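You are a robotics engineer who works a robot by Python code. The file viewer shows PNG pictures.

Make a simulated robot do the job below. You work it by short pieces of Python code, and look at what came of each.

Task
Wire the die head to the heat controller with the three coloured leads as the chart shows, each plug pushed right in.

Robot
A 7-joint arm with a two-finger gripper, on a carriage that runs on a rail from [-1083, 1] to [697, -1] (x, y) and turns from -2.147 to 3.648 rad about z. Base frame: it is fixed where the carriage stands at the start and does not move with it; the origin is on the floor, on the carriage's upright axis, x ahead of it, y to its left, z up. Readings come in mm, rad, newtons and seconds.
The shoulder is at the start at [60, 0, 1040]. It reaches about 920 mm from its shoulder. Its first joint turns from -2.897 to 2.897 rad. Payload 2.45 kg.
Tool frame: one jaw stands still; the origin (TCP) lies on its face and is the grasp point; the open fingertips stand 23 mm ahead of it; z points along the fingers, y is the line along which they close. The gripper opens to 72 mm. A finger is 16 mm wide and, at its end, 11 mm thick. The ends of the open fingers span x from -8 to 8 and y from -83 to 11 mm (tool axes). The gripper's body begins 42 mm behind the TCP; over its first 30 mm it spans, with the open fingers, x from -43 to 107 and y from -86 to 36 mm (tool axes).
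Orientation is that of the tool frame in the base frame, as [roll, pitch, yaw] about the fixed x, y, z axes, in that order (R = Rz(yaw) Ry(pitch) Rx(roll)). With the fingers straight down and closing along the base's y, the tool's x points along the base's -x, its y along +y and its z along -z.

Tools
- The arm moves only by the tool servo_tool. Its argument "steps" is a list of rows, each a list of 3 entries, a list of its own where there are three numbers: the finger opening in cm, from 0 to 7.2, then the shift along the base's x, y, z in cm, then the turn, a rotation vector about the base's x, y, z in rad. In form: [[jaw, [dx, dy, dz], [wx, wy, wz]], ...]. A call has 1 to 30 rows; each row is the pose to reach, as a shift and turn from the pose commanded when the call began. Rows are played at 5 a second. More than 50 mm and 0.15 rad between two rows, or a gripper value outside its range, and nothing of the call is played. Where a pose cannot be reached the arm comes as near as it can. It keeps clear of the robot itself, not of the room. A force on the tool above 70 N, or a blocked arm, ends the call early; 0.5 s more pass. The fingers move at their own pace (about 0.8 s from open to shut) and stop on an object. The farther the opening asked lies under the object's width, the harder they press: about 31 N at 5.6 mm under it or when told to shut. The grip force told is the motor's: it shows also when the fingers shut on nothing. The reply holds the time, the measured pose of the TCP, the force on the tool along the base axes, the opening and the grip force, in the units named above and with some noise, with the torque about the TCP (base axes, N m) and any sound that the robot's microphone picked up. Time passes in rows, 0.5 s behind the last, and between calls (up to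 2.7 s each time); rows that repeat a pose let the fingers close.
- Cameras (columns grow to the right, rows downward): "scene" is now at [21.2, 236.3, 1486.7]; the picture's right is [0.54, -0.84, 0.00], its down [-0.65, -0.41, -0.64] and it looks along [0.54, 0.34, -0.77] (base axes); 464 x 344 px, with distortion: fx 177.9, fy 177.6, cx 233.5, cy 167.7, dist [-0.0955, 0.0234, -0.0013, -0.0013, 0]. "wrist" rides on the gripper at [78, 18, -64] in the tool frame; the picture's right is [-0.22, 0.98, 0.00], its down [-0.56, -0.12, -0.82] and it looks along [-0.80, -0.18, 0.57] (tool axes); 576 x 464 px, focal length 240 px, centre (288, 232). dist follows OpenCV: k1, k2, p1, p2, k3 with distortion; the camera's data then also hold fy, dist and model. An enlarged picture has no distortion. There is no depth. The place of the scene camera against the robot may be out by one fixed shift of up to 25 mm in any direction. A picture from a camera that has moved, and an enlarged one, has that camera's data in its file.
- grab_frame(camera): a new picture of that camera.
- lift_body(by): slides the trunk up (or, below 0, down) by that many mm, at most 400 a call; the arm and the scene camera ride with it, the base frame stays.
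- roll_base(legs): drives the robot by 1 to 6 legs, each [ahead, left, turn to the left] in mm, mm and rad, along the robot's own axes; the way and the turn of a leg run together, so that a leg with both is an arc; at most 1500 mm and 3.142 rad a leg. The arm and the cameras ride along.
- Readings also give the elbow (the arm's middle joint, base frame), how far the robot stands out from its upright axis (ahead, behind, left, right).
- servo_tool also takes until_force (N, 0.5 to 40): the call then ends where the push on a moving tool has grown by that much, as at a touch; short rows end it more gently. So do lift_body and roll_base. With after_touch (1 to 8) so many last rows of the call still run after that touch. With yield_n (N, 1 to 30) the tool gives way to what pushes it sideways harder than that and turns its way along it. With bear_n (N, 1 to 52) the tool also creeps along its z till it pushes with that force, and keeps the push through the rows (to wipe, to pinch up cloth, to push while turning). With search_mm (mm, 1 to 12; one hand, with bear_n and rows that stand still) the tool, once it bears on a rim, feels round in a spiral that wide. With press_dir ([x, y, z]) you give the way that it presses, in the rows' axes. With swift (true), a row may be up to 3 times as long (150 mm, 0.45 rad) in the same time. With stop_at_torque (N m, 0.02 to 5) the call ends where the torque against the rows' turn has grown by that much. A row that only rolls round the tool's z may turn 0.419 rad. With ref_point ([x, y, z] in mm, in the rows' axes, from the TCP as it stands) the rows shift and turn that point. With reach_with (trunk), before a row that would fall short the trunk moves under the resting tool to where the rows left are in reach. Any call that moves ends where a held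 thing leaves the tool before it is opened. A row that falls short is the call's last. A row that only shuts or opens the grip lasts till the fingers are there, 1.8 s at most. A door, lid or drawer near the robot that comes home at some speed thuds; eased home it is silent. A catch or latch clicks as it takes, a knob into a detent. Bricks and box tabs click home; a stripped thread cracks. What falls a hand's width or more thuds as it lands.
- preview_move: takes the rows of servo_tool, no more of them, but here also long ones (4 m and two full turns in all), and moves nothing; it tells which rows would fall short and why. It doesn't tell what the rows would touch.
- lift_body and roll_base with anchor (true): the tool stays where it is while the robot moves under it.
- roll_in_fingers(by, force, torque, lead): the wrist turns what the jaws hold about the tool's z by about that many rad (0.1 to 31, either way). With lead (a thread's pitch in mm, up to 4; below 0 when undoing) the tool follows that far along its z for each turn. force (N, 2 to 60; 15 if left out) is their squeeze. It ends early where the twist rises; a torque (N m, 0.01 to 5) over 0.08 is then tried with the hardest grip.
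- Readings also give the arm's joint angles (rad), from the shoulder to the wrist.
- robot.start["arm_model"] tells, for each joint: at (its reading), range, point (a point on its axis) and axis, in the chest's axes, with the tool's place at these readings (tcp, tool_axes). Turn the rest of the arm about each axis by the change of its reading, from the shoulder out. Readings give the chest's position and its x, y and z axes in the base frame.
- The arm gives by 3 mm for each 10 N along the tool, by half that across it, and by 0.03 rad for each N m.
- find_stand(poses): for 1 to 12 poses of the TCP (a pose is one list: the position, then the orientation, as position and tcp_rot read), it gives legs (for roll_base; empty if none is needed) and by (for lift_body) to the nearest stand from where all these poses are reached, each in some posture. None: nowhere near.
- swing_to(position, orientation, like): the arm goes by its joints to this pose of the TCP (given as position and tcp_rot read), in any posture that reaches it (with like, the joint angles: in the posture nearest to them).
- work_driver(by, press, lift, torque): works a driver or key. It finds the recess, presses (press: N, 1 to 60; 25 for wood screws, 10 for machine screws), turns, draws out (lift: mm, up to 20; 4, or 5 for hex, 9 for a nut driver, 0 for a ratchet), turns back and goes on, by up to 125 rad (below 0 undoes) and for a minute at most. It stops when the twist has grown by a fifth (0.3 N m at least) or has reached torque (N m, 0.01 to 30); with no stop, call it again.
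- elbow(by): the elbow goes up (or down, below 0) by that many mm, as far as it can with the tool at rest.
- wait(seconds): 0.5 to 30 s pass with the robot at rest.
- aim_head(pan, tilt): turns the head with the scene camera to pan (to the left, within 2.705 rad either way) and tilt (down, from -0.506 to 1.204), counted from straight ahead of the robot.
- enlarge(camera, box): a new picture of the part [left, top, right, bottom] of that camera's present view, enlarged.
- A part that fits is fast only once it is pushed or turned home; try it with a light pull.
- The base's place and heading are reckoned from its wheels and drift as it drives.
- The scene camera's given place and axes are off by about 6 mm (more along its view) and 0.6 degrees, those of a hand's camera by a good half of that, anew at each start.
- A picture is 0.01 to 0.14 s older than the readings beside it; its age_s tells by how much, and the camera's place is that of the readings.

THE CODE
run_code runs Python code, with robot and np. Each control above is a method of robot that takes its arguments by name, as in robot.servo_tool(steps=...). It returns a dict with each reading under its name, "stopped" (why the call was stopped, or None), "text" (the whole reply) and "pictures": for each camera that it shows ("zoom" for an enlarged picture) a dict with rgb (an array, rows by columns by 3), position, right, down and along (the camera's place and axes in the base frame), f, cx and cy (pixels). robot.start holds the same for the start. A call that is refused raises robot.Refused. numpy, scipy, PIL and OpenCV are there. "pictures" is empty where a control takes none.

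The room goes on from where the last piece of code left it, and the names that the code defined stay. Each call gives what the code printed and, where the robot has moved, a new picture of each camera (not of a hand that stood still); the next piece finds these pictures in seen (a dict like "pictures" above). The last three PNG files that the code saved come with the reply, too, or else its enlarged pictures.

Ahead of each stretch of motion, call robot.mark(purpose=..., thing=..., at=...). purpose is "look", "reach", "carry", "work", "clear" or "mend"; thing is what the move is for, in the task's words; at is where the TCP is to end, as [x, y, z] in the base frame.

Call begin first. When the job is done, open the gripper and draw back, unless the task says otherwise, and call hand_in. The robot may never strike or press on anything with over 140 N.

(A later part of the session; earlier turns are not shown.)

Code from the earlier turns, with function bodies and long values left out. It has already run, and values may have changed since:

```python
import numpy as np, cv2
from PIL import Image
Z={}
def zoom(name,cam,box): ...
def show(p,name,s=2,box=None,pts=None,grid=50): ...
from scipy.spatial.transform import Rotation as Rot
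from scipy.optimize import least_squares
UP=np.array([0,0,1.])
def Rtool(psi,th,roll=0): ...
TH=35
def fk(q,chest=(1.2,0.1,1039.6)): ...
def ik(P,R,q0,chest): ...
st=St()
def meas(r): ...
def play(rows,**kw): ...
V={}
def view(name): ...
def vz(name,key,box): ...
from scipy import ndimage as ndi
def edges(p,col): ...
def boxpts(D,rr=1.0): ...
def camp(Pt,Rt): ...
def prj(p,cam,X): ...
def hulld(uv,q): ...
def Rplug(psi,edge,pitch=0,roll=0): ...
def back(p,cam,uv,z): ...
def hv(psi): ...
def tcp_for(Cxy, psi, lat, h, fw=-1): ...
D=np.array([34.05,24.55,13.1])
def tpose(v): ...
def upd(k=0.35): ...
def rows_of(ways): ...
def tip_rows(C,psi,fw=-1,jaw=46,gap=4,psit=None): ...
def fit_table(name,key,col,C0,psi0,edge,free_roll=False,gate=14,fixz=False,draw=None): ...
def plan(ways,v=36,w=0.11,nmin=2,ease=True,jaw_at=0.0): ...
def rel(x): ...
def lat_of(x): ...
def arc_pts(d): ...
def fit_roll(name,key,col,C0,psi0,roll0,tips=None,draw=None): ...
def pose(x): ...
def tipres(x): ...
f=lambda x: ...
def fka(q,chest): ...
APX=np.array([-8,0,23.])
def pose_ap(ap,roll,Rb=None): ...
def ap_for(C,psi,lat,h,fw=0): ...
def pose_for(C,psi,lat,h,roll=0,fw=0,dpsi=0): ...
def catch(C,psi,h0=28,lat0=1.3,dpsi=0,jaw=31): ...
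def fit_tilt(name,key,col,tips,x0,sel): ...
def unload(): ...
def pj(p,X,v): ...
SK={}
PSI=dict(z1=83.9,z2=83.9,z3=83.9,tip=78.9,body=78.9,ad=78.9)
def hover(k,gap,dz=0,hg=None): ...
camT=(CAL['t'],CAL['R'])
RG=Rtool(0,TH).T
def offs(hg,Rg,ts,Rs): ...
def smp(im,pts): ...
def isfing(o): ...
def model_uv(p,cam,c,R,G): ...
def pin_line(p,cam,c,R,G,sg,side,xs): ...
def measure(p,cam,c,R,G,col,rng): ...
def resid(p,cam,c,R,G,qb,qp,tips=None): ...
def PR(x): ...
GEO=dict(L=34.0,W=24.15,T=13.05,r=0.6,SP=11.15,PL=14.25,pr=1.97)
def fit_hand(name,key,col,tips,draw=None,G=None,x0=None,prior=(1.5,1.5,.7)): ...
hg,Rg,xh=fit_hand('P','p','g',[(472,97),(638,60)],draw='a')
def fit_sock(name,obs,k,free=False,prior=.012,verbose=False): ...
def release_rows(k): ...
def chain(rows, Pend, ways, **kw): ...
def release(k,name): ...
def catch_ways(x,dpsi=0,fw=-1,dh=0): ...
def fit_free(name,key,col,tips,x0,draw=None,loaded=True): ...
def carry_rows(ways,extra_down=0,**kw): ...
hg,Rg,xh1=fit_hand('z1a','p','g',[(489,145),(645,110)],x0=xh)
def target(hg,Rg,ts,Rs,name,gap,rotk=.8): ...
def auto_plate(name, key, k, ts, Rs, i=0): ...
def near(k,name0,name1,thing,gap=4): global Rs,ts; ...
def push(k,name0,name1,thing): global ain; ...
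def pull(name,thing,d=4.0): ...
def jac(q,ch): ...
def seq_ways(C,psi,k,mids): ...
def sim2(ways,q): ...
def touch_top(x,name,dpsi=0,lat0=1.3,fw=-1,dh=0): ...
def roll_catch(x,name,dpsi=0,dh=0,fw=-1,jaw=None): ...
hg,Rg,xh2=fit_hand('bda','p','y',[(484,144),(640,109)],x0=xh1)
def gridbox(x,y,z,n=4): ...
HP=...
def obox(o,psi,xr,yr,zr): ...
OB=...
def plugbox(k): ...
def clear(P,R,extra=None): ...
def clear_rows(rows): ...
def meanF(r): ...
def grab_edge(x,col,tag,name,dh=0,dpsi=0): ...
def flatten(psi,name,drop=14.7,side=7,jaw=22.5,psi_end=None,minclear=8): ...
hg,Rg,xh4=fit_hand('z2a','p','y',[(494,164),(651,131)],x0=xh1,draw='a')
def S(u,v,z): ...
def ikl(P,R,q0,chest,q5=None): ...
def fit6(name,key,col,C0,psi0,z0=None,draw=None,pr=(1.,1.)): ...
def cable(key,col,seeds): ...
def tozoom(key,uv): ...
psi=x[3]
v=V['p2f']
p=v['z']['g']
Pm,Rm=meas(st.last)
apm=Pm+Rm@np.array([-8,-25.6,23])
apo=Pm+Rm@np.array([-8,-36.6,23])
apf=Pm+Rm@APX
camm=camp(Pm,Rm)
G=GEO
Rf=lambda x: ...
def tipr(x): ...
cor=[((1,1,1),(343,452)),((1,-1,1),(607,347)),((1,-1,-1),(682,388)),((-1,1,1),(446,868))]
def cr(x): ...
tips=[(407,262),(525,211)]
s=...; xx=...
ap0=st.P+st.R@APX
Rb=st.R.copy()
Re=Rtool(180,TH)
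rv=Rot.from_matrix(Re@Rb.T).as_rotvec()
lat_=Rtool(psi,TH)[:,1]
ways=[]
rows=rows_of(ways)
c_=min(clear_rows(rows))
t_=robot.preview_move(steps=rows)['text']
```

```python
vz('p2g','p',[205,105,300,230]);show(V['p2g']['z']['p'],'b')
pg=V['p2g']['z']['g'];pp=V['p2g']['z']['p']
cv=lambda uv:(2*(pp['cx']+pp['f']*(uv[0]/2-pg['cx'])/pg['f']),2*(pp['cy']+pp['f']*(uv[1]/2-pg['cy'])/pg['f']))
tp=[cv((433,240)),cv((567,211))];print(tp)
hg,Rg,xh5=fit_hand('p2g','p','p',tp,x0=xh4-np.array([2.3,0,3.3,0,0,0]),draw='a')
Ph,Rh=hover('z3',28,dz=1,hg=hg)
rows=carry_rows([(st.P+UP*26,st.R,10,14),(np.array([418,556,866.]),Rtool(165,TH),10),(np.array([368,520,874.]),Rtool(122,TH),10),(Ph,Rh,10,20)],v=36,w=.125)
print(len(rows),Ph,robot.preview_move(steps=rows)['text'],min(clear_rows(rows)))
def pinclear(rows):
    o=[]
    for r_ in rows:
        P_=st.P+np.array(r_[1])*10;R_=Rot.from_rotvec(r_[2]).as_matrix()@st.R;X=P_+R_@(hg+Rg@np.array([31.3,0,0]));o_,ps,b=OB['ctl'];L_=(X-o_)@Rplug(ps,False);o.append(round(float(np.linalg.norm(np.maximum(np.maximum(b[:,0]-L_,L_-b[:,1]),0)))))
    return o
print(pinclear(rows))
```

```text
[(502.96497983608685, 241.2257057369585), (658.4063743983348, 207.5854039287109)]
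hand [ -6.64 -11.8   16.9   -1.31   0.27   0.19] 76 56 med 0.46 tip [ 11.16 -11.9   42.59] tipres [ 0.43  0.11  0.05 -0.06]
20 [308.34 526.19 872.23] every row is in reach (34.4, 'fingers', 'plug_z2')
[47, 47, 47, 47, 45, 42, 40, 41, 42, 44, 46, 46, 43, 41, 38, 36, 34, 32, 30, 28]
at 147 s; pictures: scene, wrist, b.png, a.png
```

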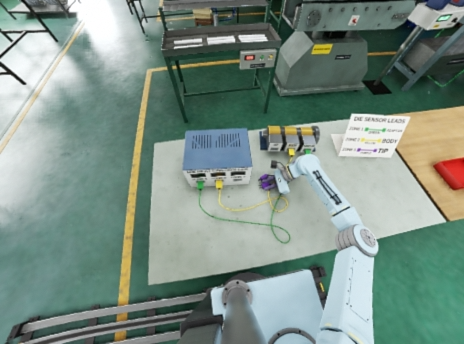

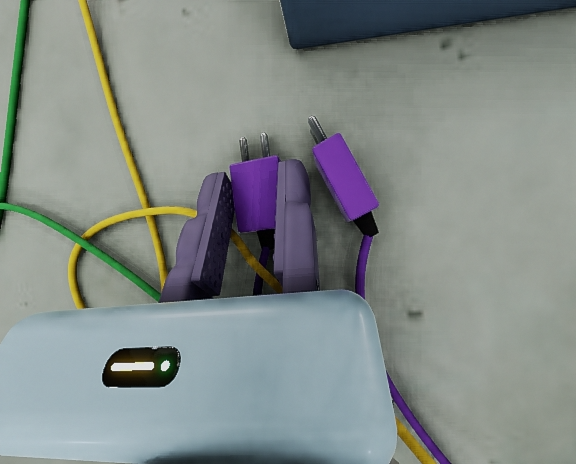

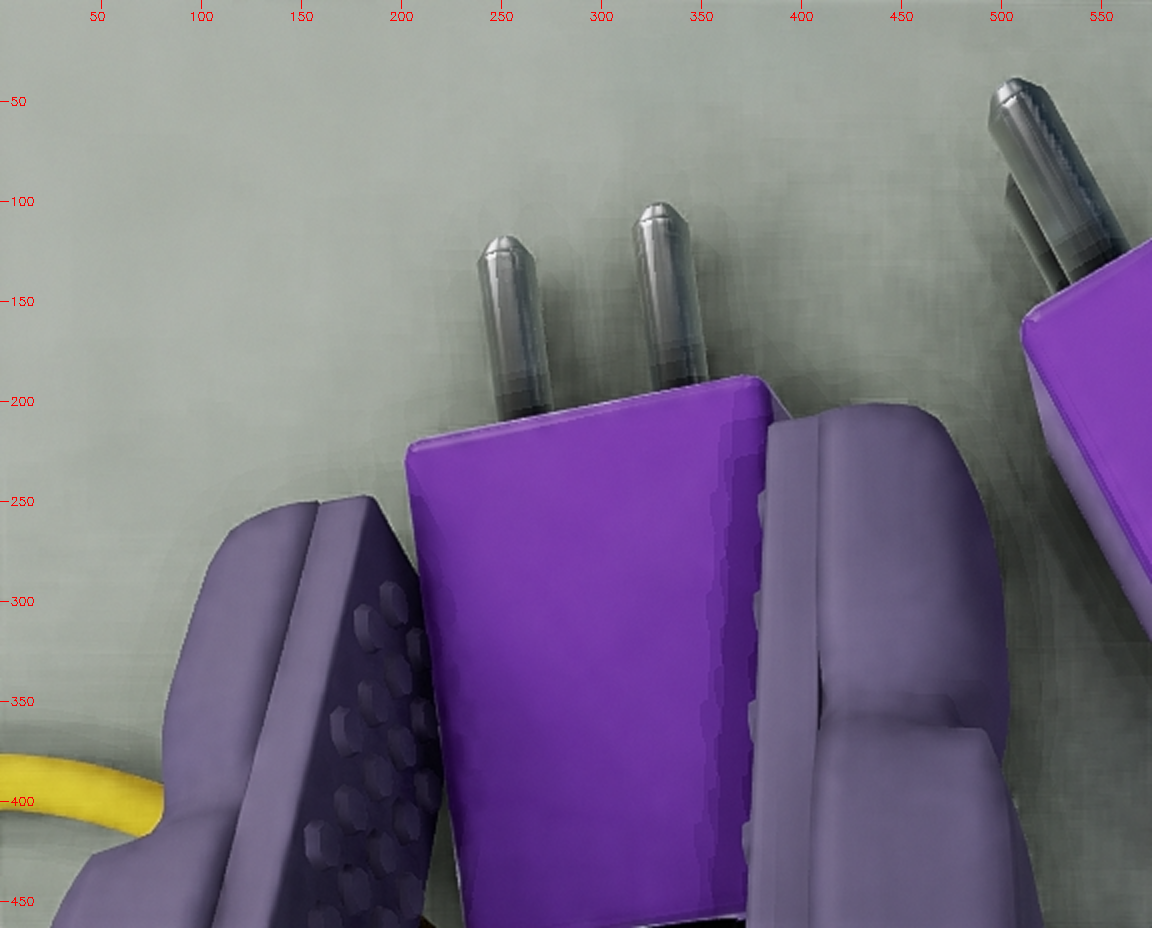

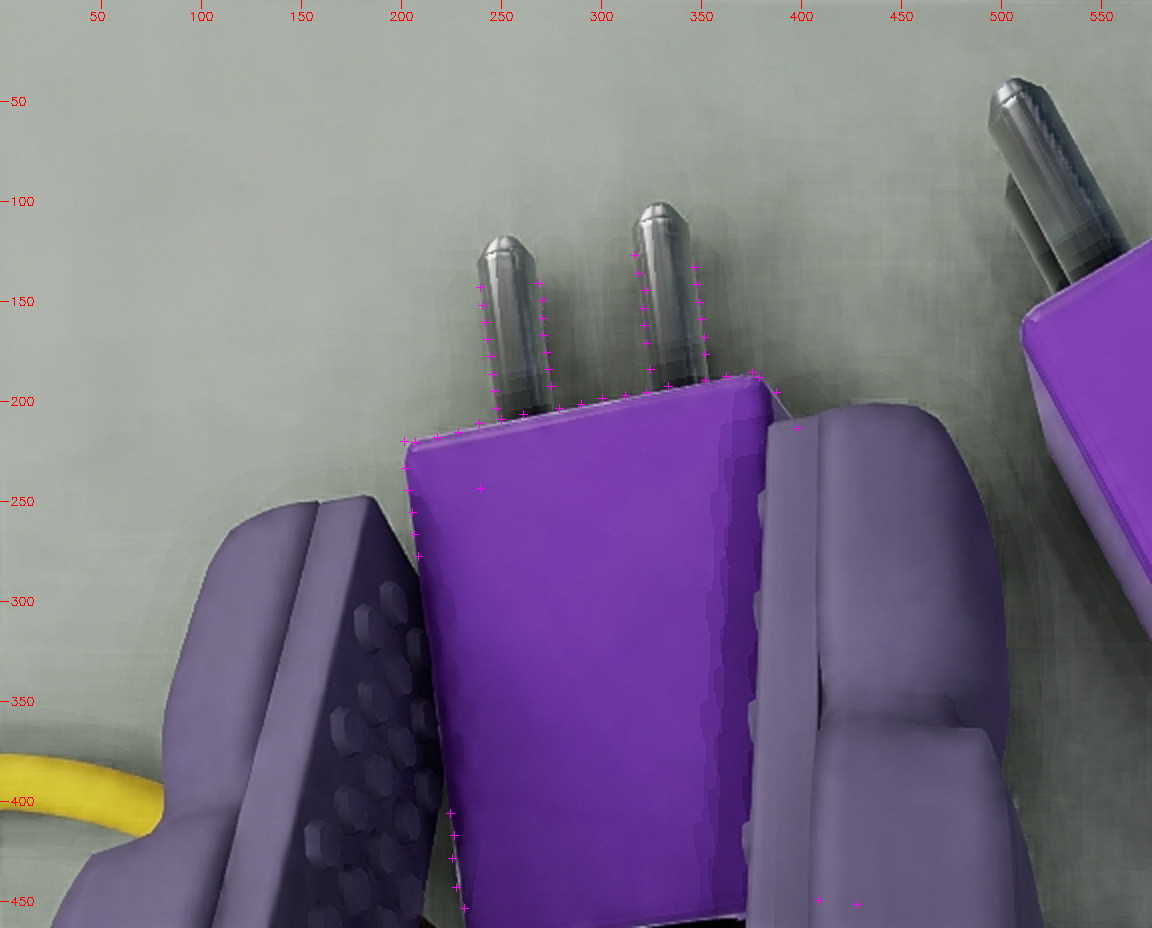

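```python
robot.mark(purpose='carry',thing='purple lead plug to ZONE 3',at=list(map(float,Ph)))
play(rows); upd(.7); view('z3a')
show(vz('z3a','s',[190,35,290,125]),'a');show(vz('z3a','p',[205,115,300,240]),'b')
zoom('sg','scene',[200,115,350,265]);show(Z['sg'],'c')
```

```text
stop None | P [308.9 526.1 873. ] dP [ 0.56 -0.09  0.77] dR [0.0014, 0.0025, -0.0011] F [0.1, -0.5, 0.3] T [0.03, -0.04, -0.01] w 23.7 29.6 q [-0.747, 1.787, 1.328, 2.213, 0.862, -1.826, 2.176] el [608.0, 294.9, 1008.0]
["joints allow a turn about the tool's z of: [1.047, -4.712]"]
at 151 s; pictures: scene, wrist, a.png, b.png, c.png
```

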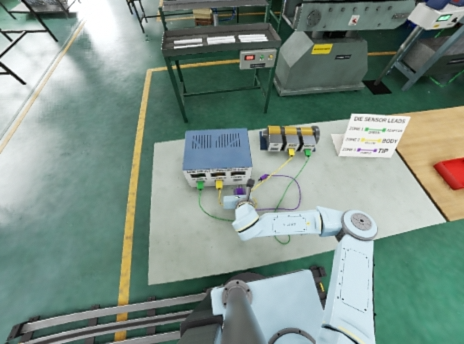

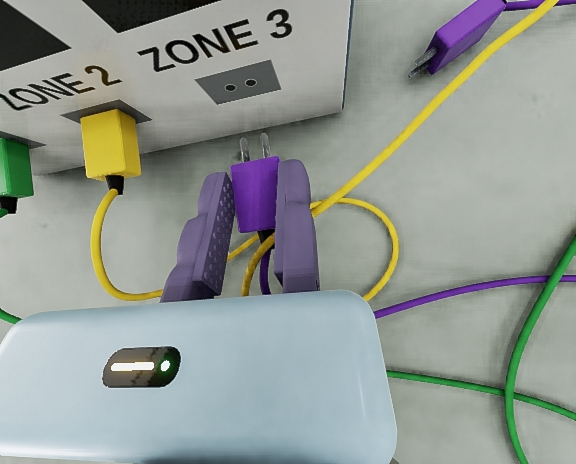

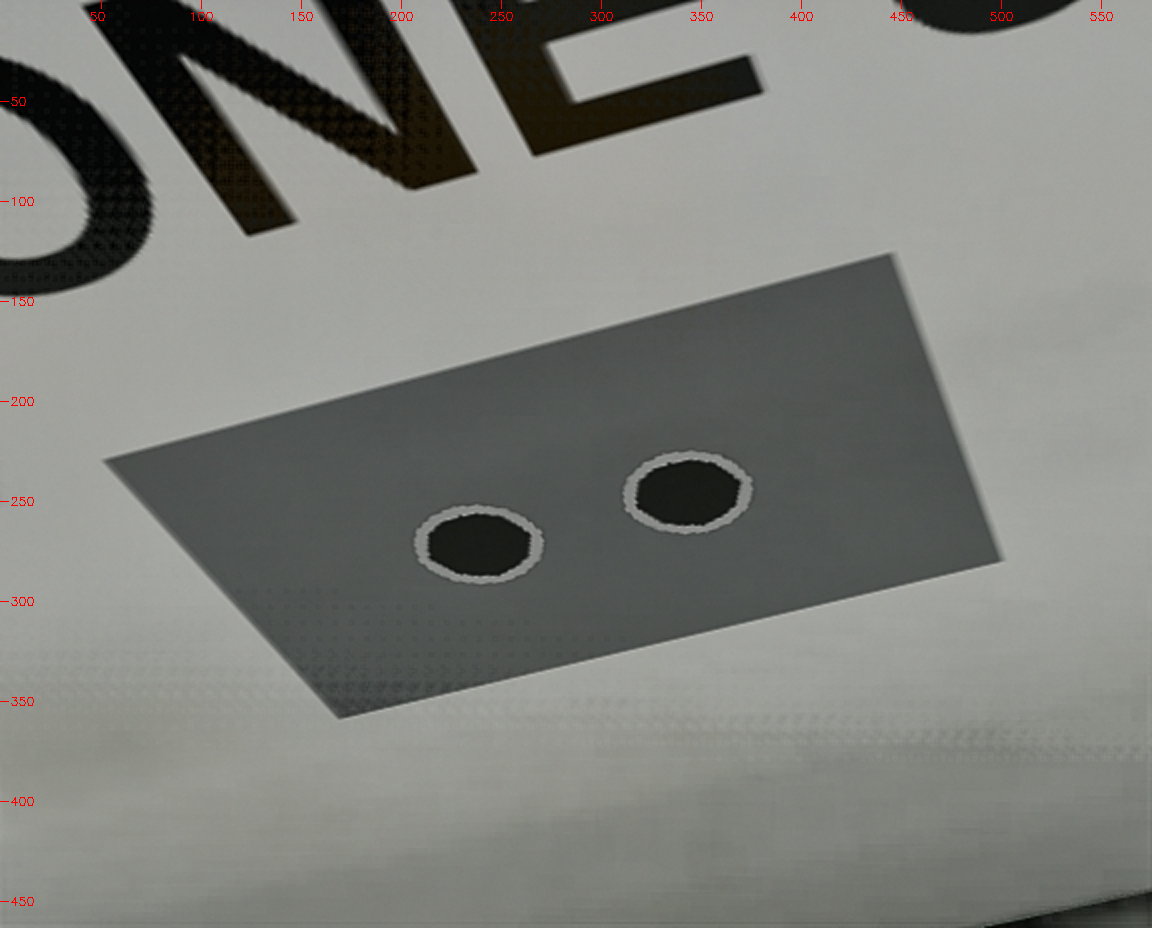

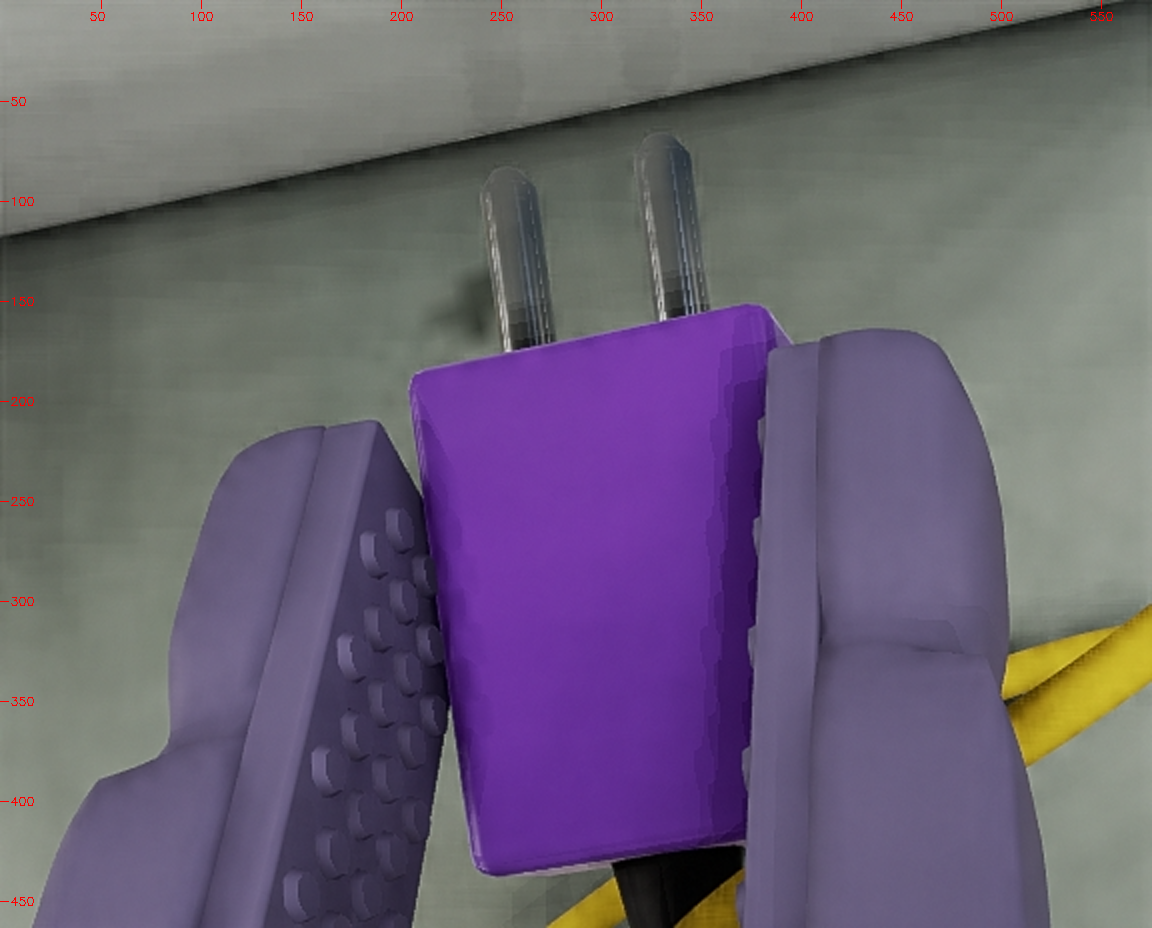

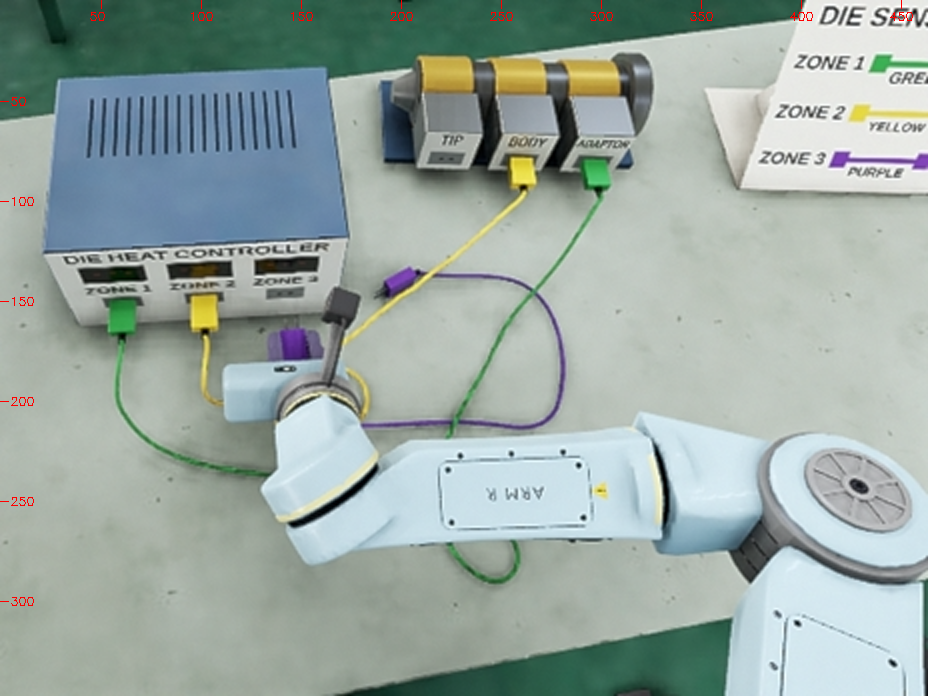

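```python
hg,Rg,xh5=fit_hand('z3a','p','p',[(506,172),(662,137)],x0=xh5,draw='b')
ob=[('s',0,'TL',(103,460)),('s',0,'TR',(893,253)),('s',0,'BR',(1003,560)),('s',0,'BL',(339,719)),('s',0,'a',(479,544)),('s',0,'b',(688,492))]
ts,Rs,xs=fit_sock('z3a',ob,'z3');offs(hg,Rg,ts,Rs)
UPT=np.array([np.cos(np.radians(TH)),0,-np.sin(np.radians(TH))])
for n_,x_ in (('xh',xh),('xh1',xh1),('xh2',xh2),('xh4',xh4),('xh5',xh5)):
    R_=RG@Rot.from_rotvec(np.radians(x_[3:6])).as_matrix();print(n_,round(x_[:3]@UPT,2),round((x_[:3]+R_@[31.25,0,0])@UPT,2))
```

```text
hand [ -7.3  -11.75  17.27  -0.95  -0.2    0.35] 99 58 med 0.69 tip [ 10.7  -11.94  42.81] tipres [-0.06 -0.36 -0.87  0.23]
sock tool [ 25.61 -15.85  66.82] rot deg [ 0.04 -0.34  0.05] [38.5  23.65 81.    0.2 ] world [300.62 596.89 855.52] maxres 0.9
tip in socket frame (in, left, up) [-28.18  -3.87   1.7 ] rot deg [-0.86  0.09  0.25]
xh -13.29 -11.91
xh1 -13.72 -12.74
xh2 -13.05 -11.99
xh4 -13.66 -12.82
xh5 -15.89 -15.79
at 151 s; pictures: b.png
```

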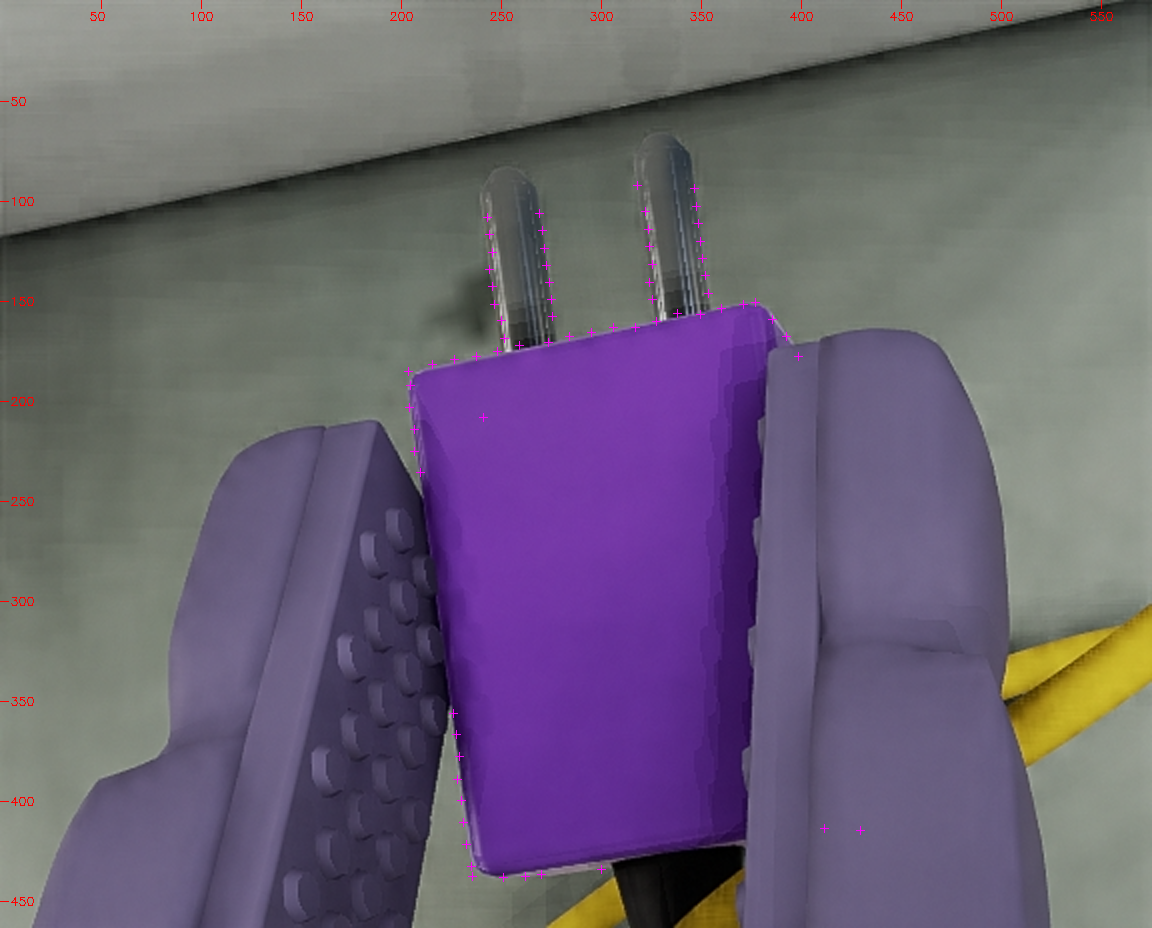

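```python
def pinprof(name,x_):
    p=V[name]['z']['p'];R_=RG@Rot.from_rotvec(np.radians(x_[3:6])).as_matrix();im=p['rgb'].astype(float);ys=np.arange(-10,10.001,.02);pr=[]
    for xx_ in np.arange(21,28,.25):
        X=np.c_[np.full_like(ys,xx_),ys,0*ys]@R_.T+x_[:3];pr.append(smp(im,prj(p,camT,X)))
    pr=np.array(pr).mean(0);return ys,pr
from PIL import ImageDraw
img=Image.new('RGB',(1100,1000),'white');dr=ImageDraw.Draw(img)
print([ (n,list(V[n]['z'].keys())) for n in V if 'p' in V[n]['z']])
for j,(n_,x_) in enumerate((('z1a',xh1),('bda',xh2),('z2a',xh4),('p2g',np.array([-6.64,-11.8,16.9,-1.31,.27,.19])),('z3a',xh5))):
    ys,pr=pinprof(n_,x_);lum=pr.mean(1);g=np.linalg.norm(np.gradient(ndi.gaussian_filter1d(pr,2,axis=0),axis=0),axis=1)
    for c_,col_ in ((lum*1.0,'black'),(g*60,'red'),((pr[:,1]-pr[:,2]+10)*6,'green')):
        dr.line([(50+(y+10)*50,200*(j+1)-v_) for y,v_ in zip(ys,c_)],fill=col_)
    for y in (-7.545,-3.605,3.605,7.545): dr.line([(50+(y+10)*50,200*j),(50+(y+10)*50,200*j+200)],fill='blue')
    dr.text((5,200*j+5),n_,fill='black')
img.save('a.png')
for i in (14,27,37,46,-2): r_=st.log[i];P_,R_=meas(r_);print(i,P_,(P_+R_@APX)[2],np.degrees(np.arcsin(-R_[2,2])),r_['wrist_force'])
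```

```text
[('P', ['g', 's', 'p', 'n']), ('g1f', ['p']), ('z1a', ['s', 'p', 'n']), ('y2e', ['p']), ('bda', ['s', 'p', 'n']), ('y1e', ['p']), ('z2a', ['s', 'p']), ('p2g', ['g', 'p']), ('z3a', ['s', 'p'])]
14 [257.6 324.1 823. ] 803.1987385114738 35.224973703197 [0.0, 0.6, 3.8]
27 [245.  380.5 823.2] 803.4984004421273 34.82403037112778 [2.7, 0.5, 4.9]
37 [286.5 513.6 821.6] 801.8985617049722 34.82354100670059 [0.7, 0.3, 7.7]
46 [285.4 534.  822. ] 802.2841386217191 34.88120233676699 [0.0, 1.3, 4.8]
-2 [438.4 580.4 823.3] 803.5698151604496 34.93862135785084 [3.3, 2.4, 9.8]
at 151 s; pictures: a.png
```

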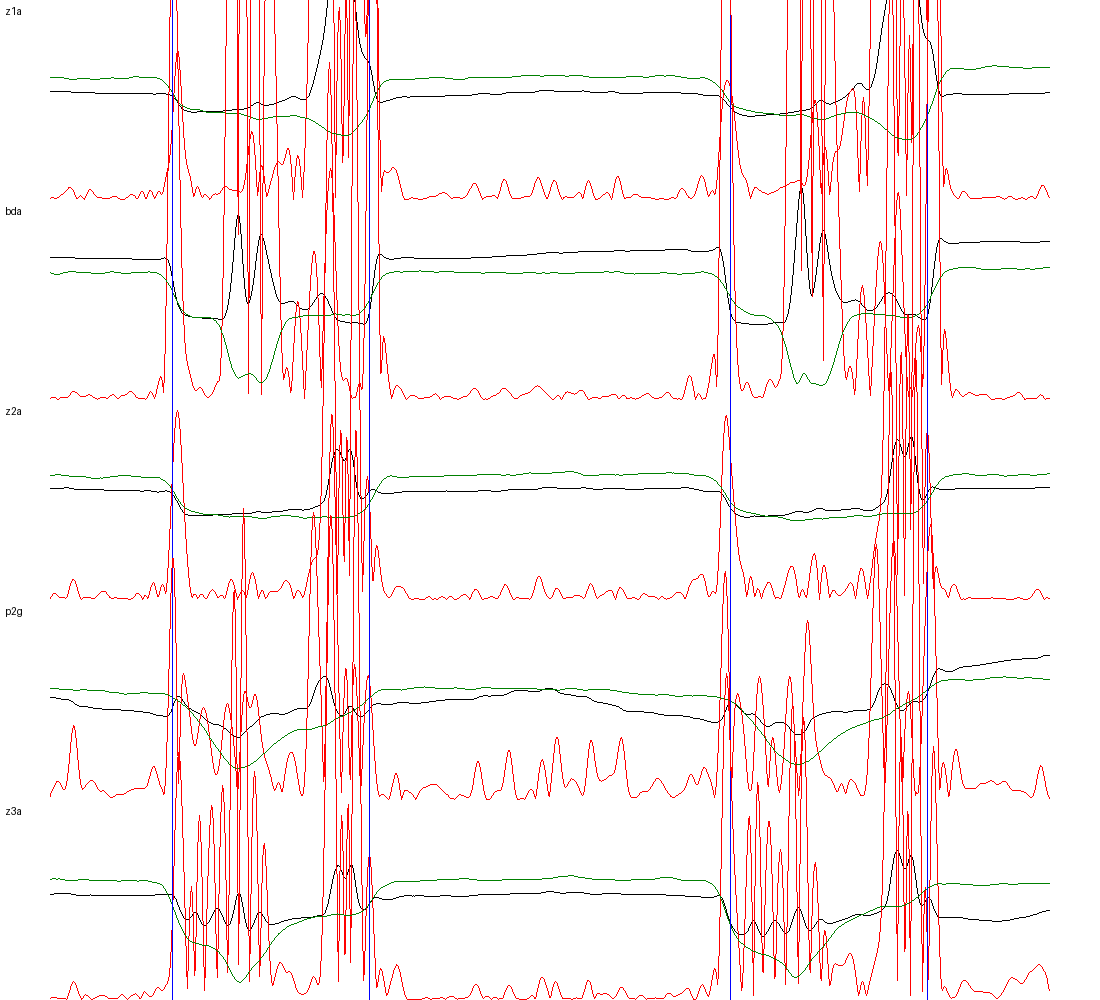

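```python
BIAS_UP=2.1
near('z3','z3a','z3b','purple lead plug to ZONE 3')
```

```text
stop None | P [308.2 549.8 871.4] dP [ 0.94 -0.56 -1.5 ] dR [0.0011, -0.0011, 0.0044] F [0.1, -0.5, -0.4] T [0.01, 0.0, -0.01] w 23.7 29.8 q [-0.78, 1.772, 1.332, 2.135, 0.84, -1.768, 2.135] el [601.5, 305.3, 1014.9]
["joints allow a turn about the tool's z of: [1.047, -4.712]"]
sock tool [ 11.62 -11.56  46.52] rot deg [-0.06 -0.27 -0.19] [38.5  23.65 81.    0.2 ] world [301.1  596.39 856.29] maxres 0.9
tip in socket frame (in, left, up) [-3.56  0.4   1.33] rot deg [-1.88 -0.88  0.42]
at 153 s; pictures: scene, wrist, a.png
```

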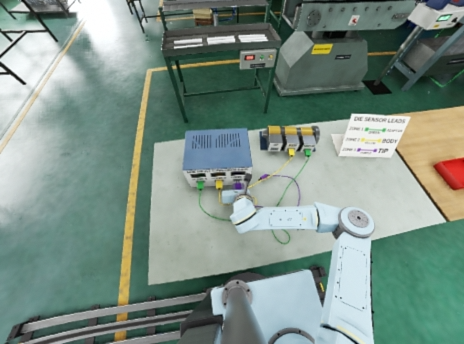

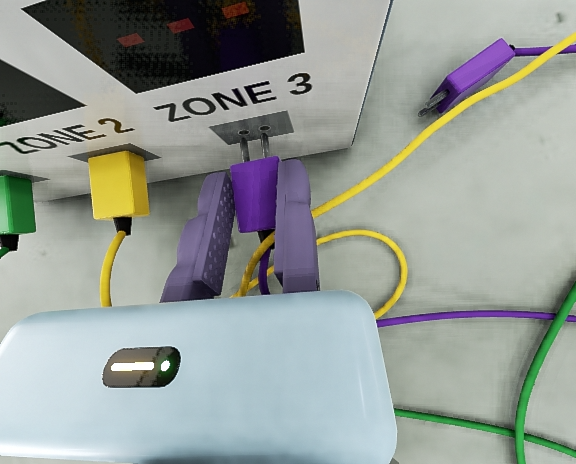

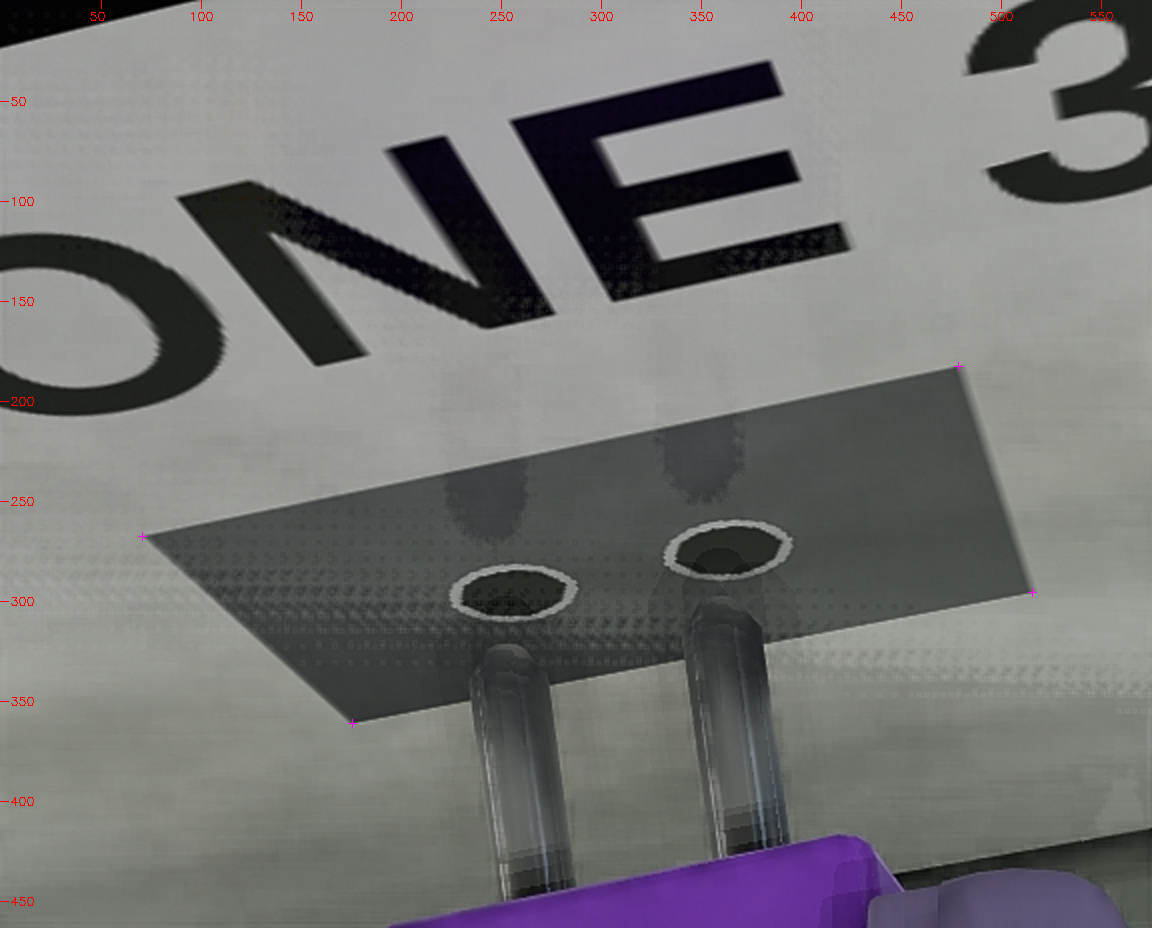

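```python
BIAS_UP=1.7
r=push('z3','z3b','z3c','purple lead plug into ZONE 3')
```

```text
stop stopped in row 15: the force on the tool changed by as much as was asked; the commanded pose now lies on the row's line, as far along as the tool got | P [310.4 566.7 872.8] dP [0. 0. 0.] dR [0.0, 0.0, 0.0] F [1.1, -3.4, 1.5] T [0.01, 0.07, -0.04] w 23.7 29.0 q [-0.792, 1.754, 1.337, 2.079, 0.834, -1.695, 2.096] el [597.1, 311.2, 1021.8]
["joints allow a turn about the tool's z of: [1.222, -4.712]", 'heard: snap', "stopped in row 15: the force on the tool changed by as much as was asked; the commanded pose now lies on the row's line, as far along as the tool got"]
seat 17.1 moved 17.0
at 157 s; pictures: scene, wrist, a.png
```

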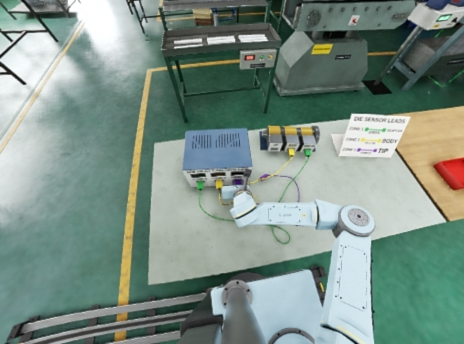

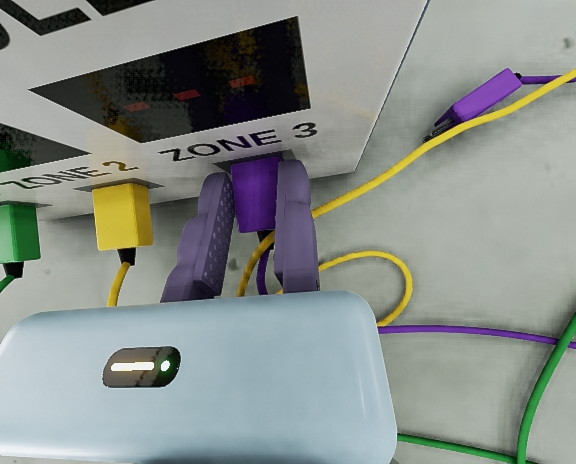

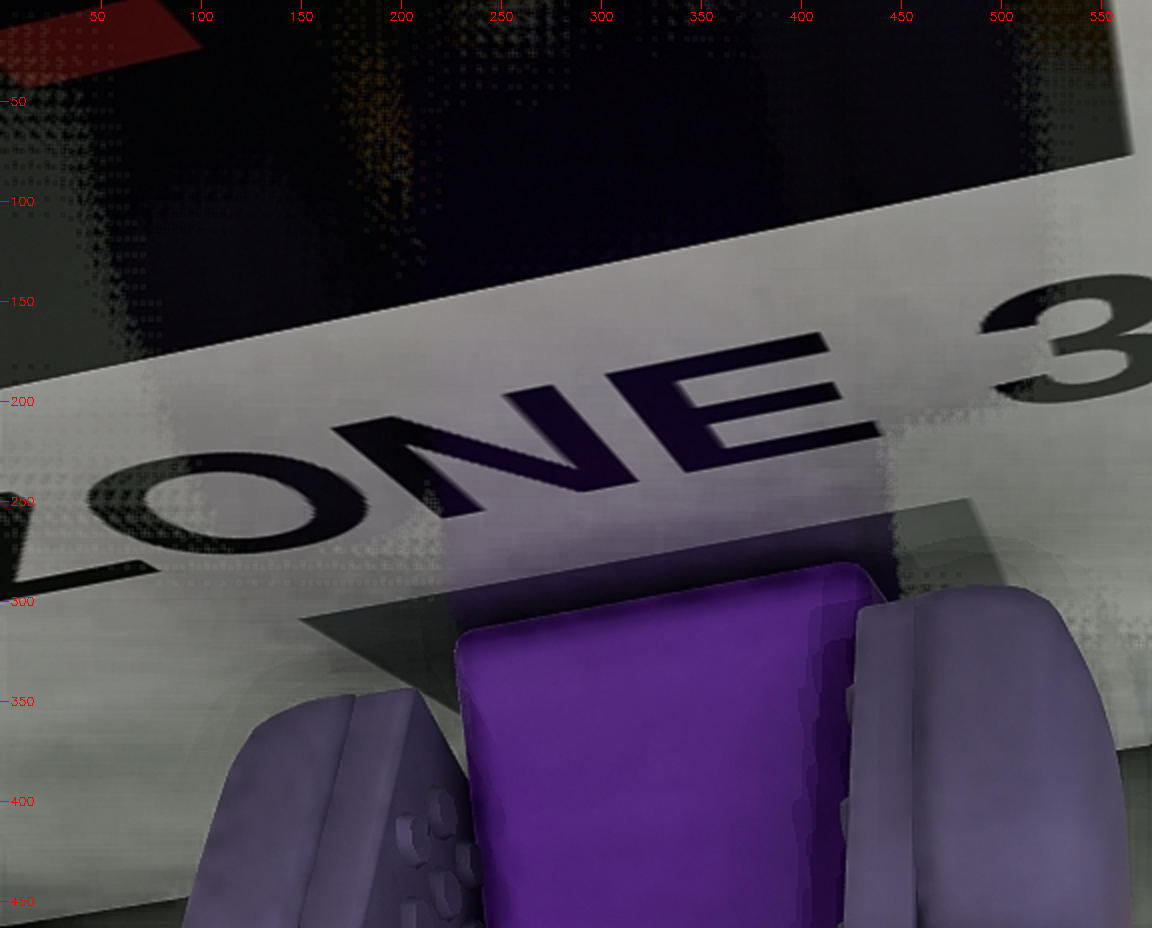

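```python
r=pull('z3d','purple lead plug in ZONE 3',3.5)
show(vz('z3d','o',[376,20,576,220]),'a')
zoom('sg','scene',[215,130,315,230]);show(Z['sg'],'c')
```

```text
stop None | P [309.9 566.4 872.5] dP [-0.12  3.18 -0.6 ] dR [0.0096, -0.0054, -0.0086] F [0.7, 5.1, 0.6] T [0.04, 0.11, 0.0] w 23.7 29.0 q [-0.796, 1.758, 1.335, 2.082, 0.831, -1.719, 2.114] el [596.8, 307.8, 1020.6]
['mean force: [1.15, 3.96, 0.61]', "joints allow a turn about the tool's z of: [1.047, -4.712]"]
at 158 s; pictures: scene, wrist, b.png, a.png, c.png
```

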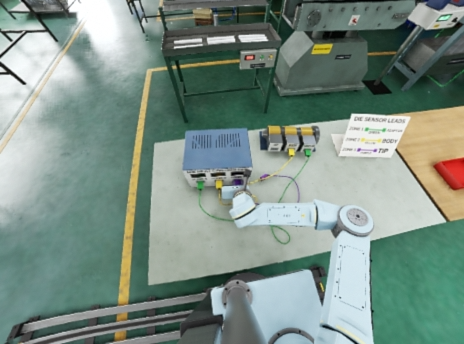

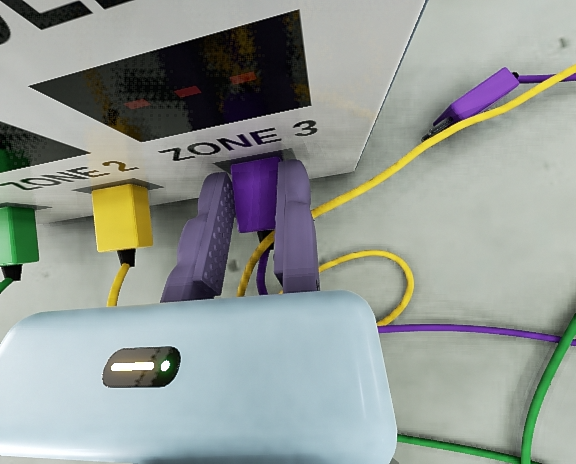

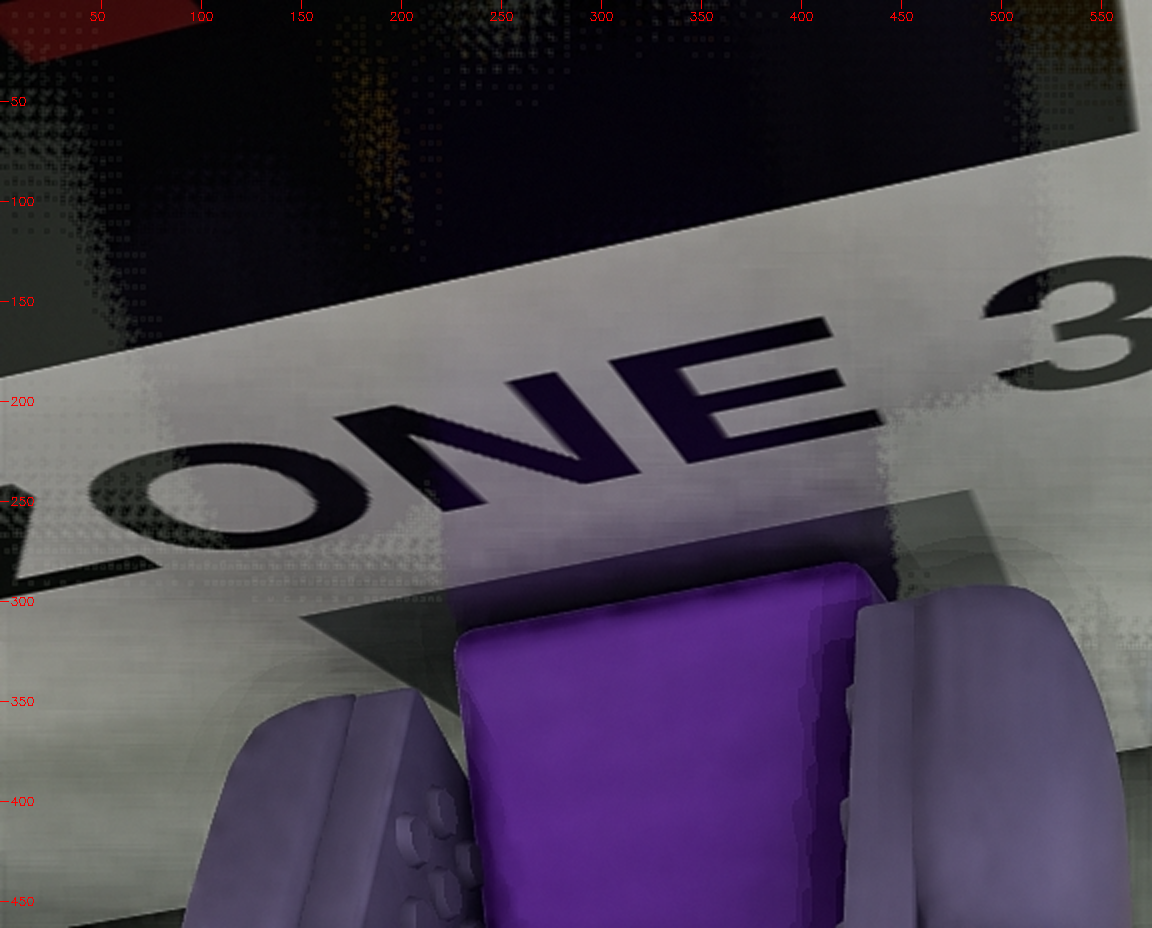

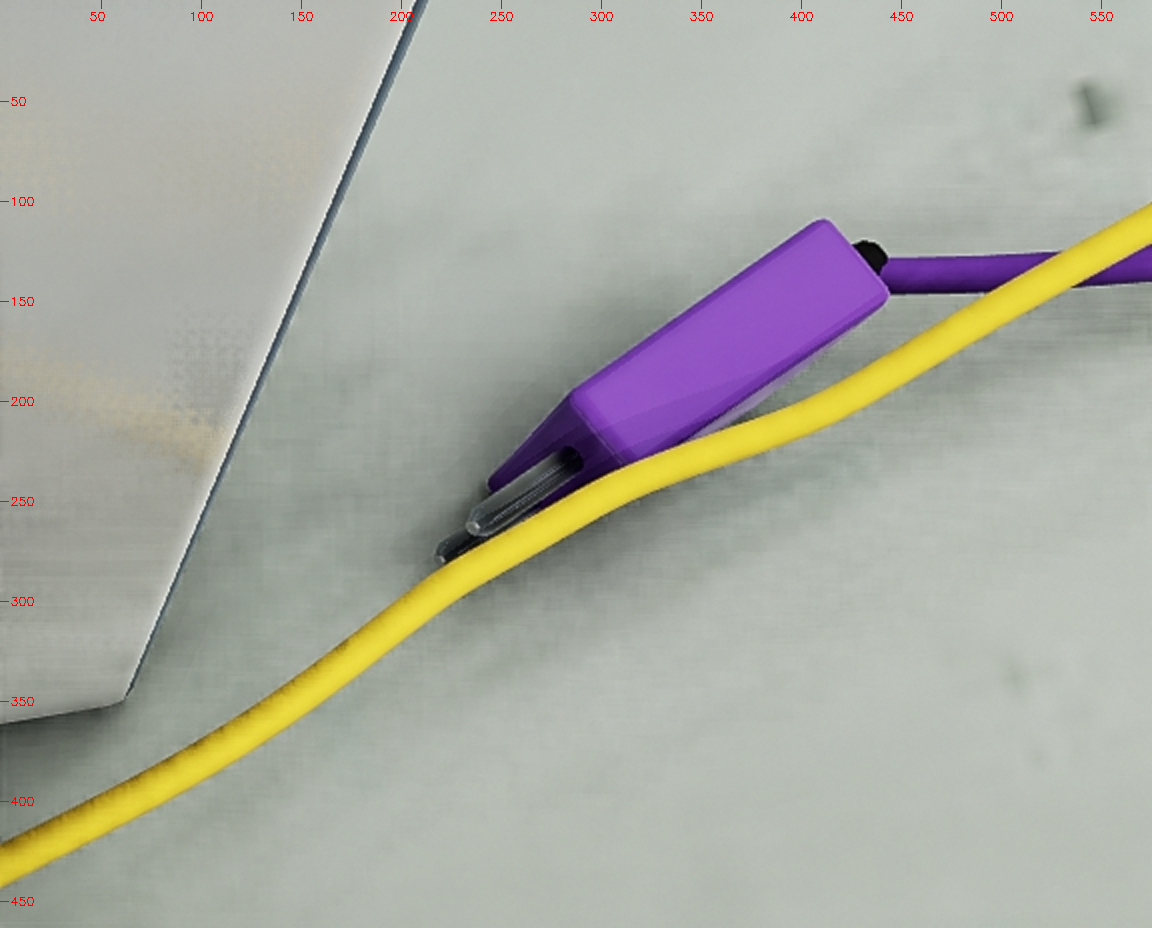

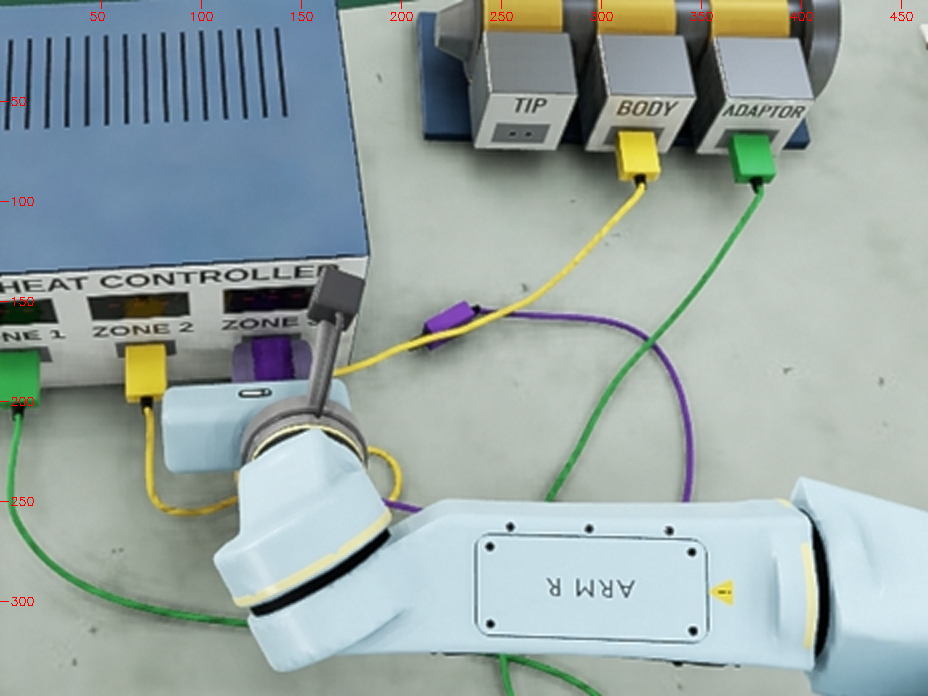

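```python
v=V['z3d'];cam=camp(*tpose(v));f_=v['full']
for nm,uv,z in (('purple',(380,328),803),('purple',(480,331),803),('purple',(570,341),803),('yloop',(322,268),803),('yloop',(370,253),803),('yloop',(411,285),803),('yloop',(382,324),803),('green',(400,438),803),('y2',(113,300),830),('y2boot',(125,262),856),('pboot',(264,246),856),('p',(263,292),835),('y',(241,292),835),('y',(318,213),852),('y',(380,180),835),('y',(460,125),820)):
    print(nm,back(f_,cam,uv,z))
plugbox('z3');a=hv(PSI['z3']);rt=np.cross(a,UP);P=st.P+a*2.5
ways=[(P+rt*l-a*b-UP*d_,st.R,36) for l,b,d_ in ((0,0,0),(3,0,0),(4,9,.5),(4,22,5),(4,38,14),(4,55,25),(4,72,34),(5,87,39),(6,96,40))]
rows=rows_of(ways);print(robot.preview_move(steps=rows)['text'],clear_rows(rows),[np.round(w_[0]+st.R@APX) for w_ in ways])
q=np.array(st.last['joint angles']);q,e=ik(ways[-1][0],st.R,q,(283,0,1103.3));print(q,fk(q,(283,0,1103.3))[2])
print({k:(X@st.R.T+ways[-1][0])[:,2].min() for k,X in HP.items()})
```

```text
purple [346.54 478.88 803.  ]
purple [405.93 466.66 803.  ]
purple [452.44 452.62 803.  ]
yloop [318.02 526.49 803.  ]
yloop [352.2 529.6 803. ]
yloop [372.68 503.17 803.  ]
yloop [348.45 481.27 803.  ]
green [341.81 405.94 803.  ]
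y2 [174.61 538.6  830.  ]
y2boot [214.54 559.62 856.  ]
pboot [295.05 550.22 856.  ]
p [282.35 524.02 835.  ]
y [268.85 526.7  835.  ]
y [325.28 560.18 852.  ]
y [362.32 571.19 835.  ]
y [416.68 592.98 820.  ]
every row is in reach [(-2.9, 'fingers', 'plug_z3'), (0.0, 'fingers', 'plug_z3'), (1.0, 'fingers', 'plug_z3'), (0.9, 'fingers', 'plug_z3'), (0.9, 'fingers', 'plug_z3'), (17.3, 'fingers', 'plug_z3'), (36.5, 'fingers', 'plug_z3'), (52.2, 'fingers', 'plug_z3'), (60.9, 'fingers', 'plug_z3')] [array([312., 580., 853.]), array([315., 580., 853.]), array([315., 571., 853.]), array([314., 558., 848.]), array([312., 542., 839.]), array([310., 525., 828.]), array([308., 508., 819.]), array([308., 493., 814.]), array([308., 484., 813.])]
[-0.71  1.88  1.2   2.33  0.78 -1.98  2.28] [[ 343.      0.    934.9 ]
 [ 343.      0.   1103.3 ]
 [ 431.     75.42 1066.08]
 [ 610.04  275.84  966.11]
 [ 508.38  313.39  944.62]
 [ 288.2   321.04  936.03]
 [ 294.96  378.31  896.35]]
{'fingers': np.float64(812.8585629796187), 'body': np.float64(839.2799140869306), 'flange': np.float64(833.2386414208889), 'wrist': np.float64(875.9783932021082), 'camera': np.float64(928.6474486798654)}
at 158 s; pictures: scene, wrist
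```

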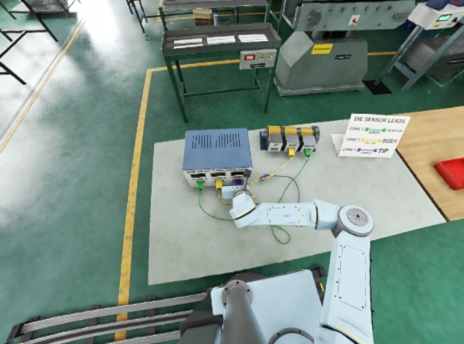

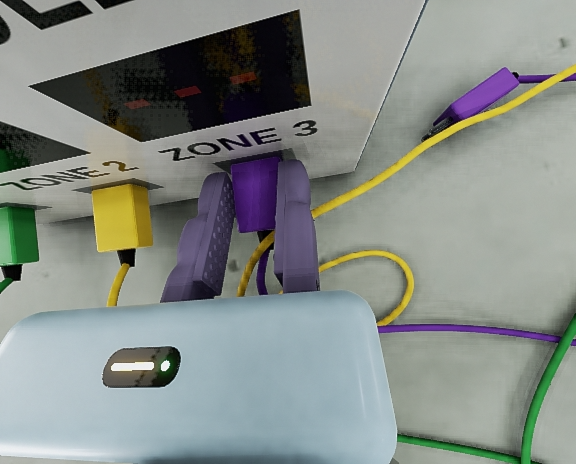

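```python
SK['z3'][:2]=[301,596.5];plugbox('z3')
ways=[(P+rt*l-a*b-UP*d_,st.R,50) for l,b,d_ in ((0,0,0),(4,.5,0),(10,5,.5),(13,15,4),(14,29,12),(15,45,21),(17,61,30),(21,77,37),(27,90,40),(31,96,40))]
rows=rows_of(ways);print(robot.preview_move(steps=rows)['text'],[np.round(w_[0]+st.R@APX) for w_ in ways])
robot.mark(purpose='clear',thing='purple lead plug in ZONE 3, brushing the yellow lead off it',at=list(map(float,ways[-1][0])))
r=play(rows);upd(.7);view('z3e')
zoom('sg','scene',[205,130,325,250]);show(Z['sg'],'c')
```

```text
every row is in reach [array([312., 580., 853.]), array([316., 579., 853.]), array([321., 574., 853.]), array([323., 564., 849.]), array([323., 550., 841.]), array([322., 534., 832.]), array([322., 518., 823.]), array([325., 501., 816.]), array([329., 488., 813.]), array([332., 481., 813.])]
stop None | P [332.2 471.7 833.9] dP [1.63 4.82 0.8 ] dR [0.0139, -0.0141, -0.005] F [7.8, 5.6, 1.8] T [0.13, -0.13, 0.02] w 49.6 0.2 q [-0.67, 1.806, 1.15, 2.337, 0.742, -1.904, 2.299] el [627.2, 272.2, 992.3]
["joints allow a turn about the tool's z of: [0.873, -4.189]"]
at 160 s; pictures: scene, wrist, c.png
```

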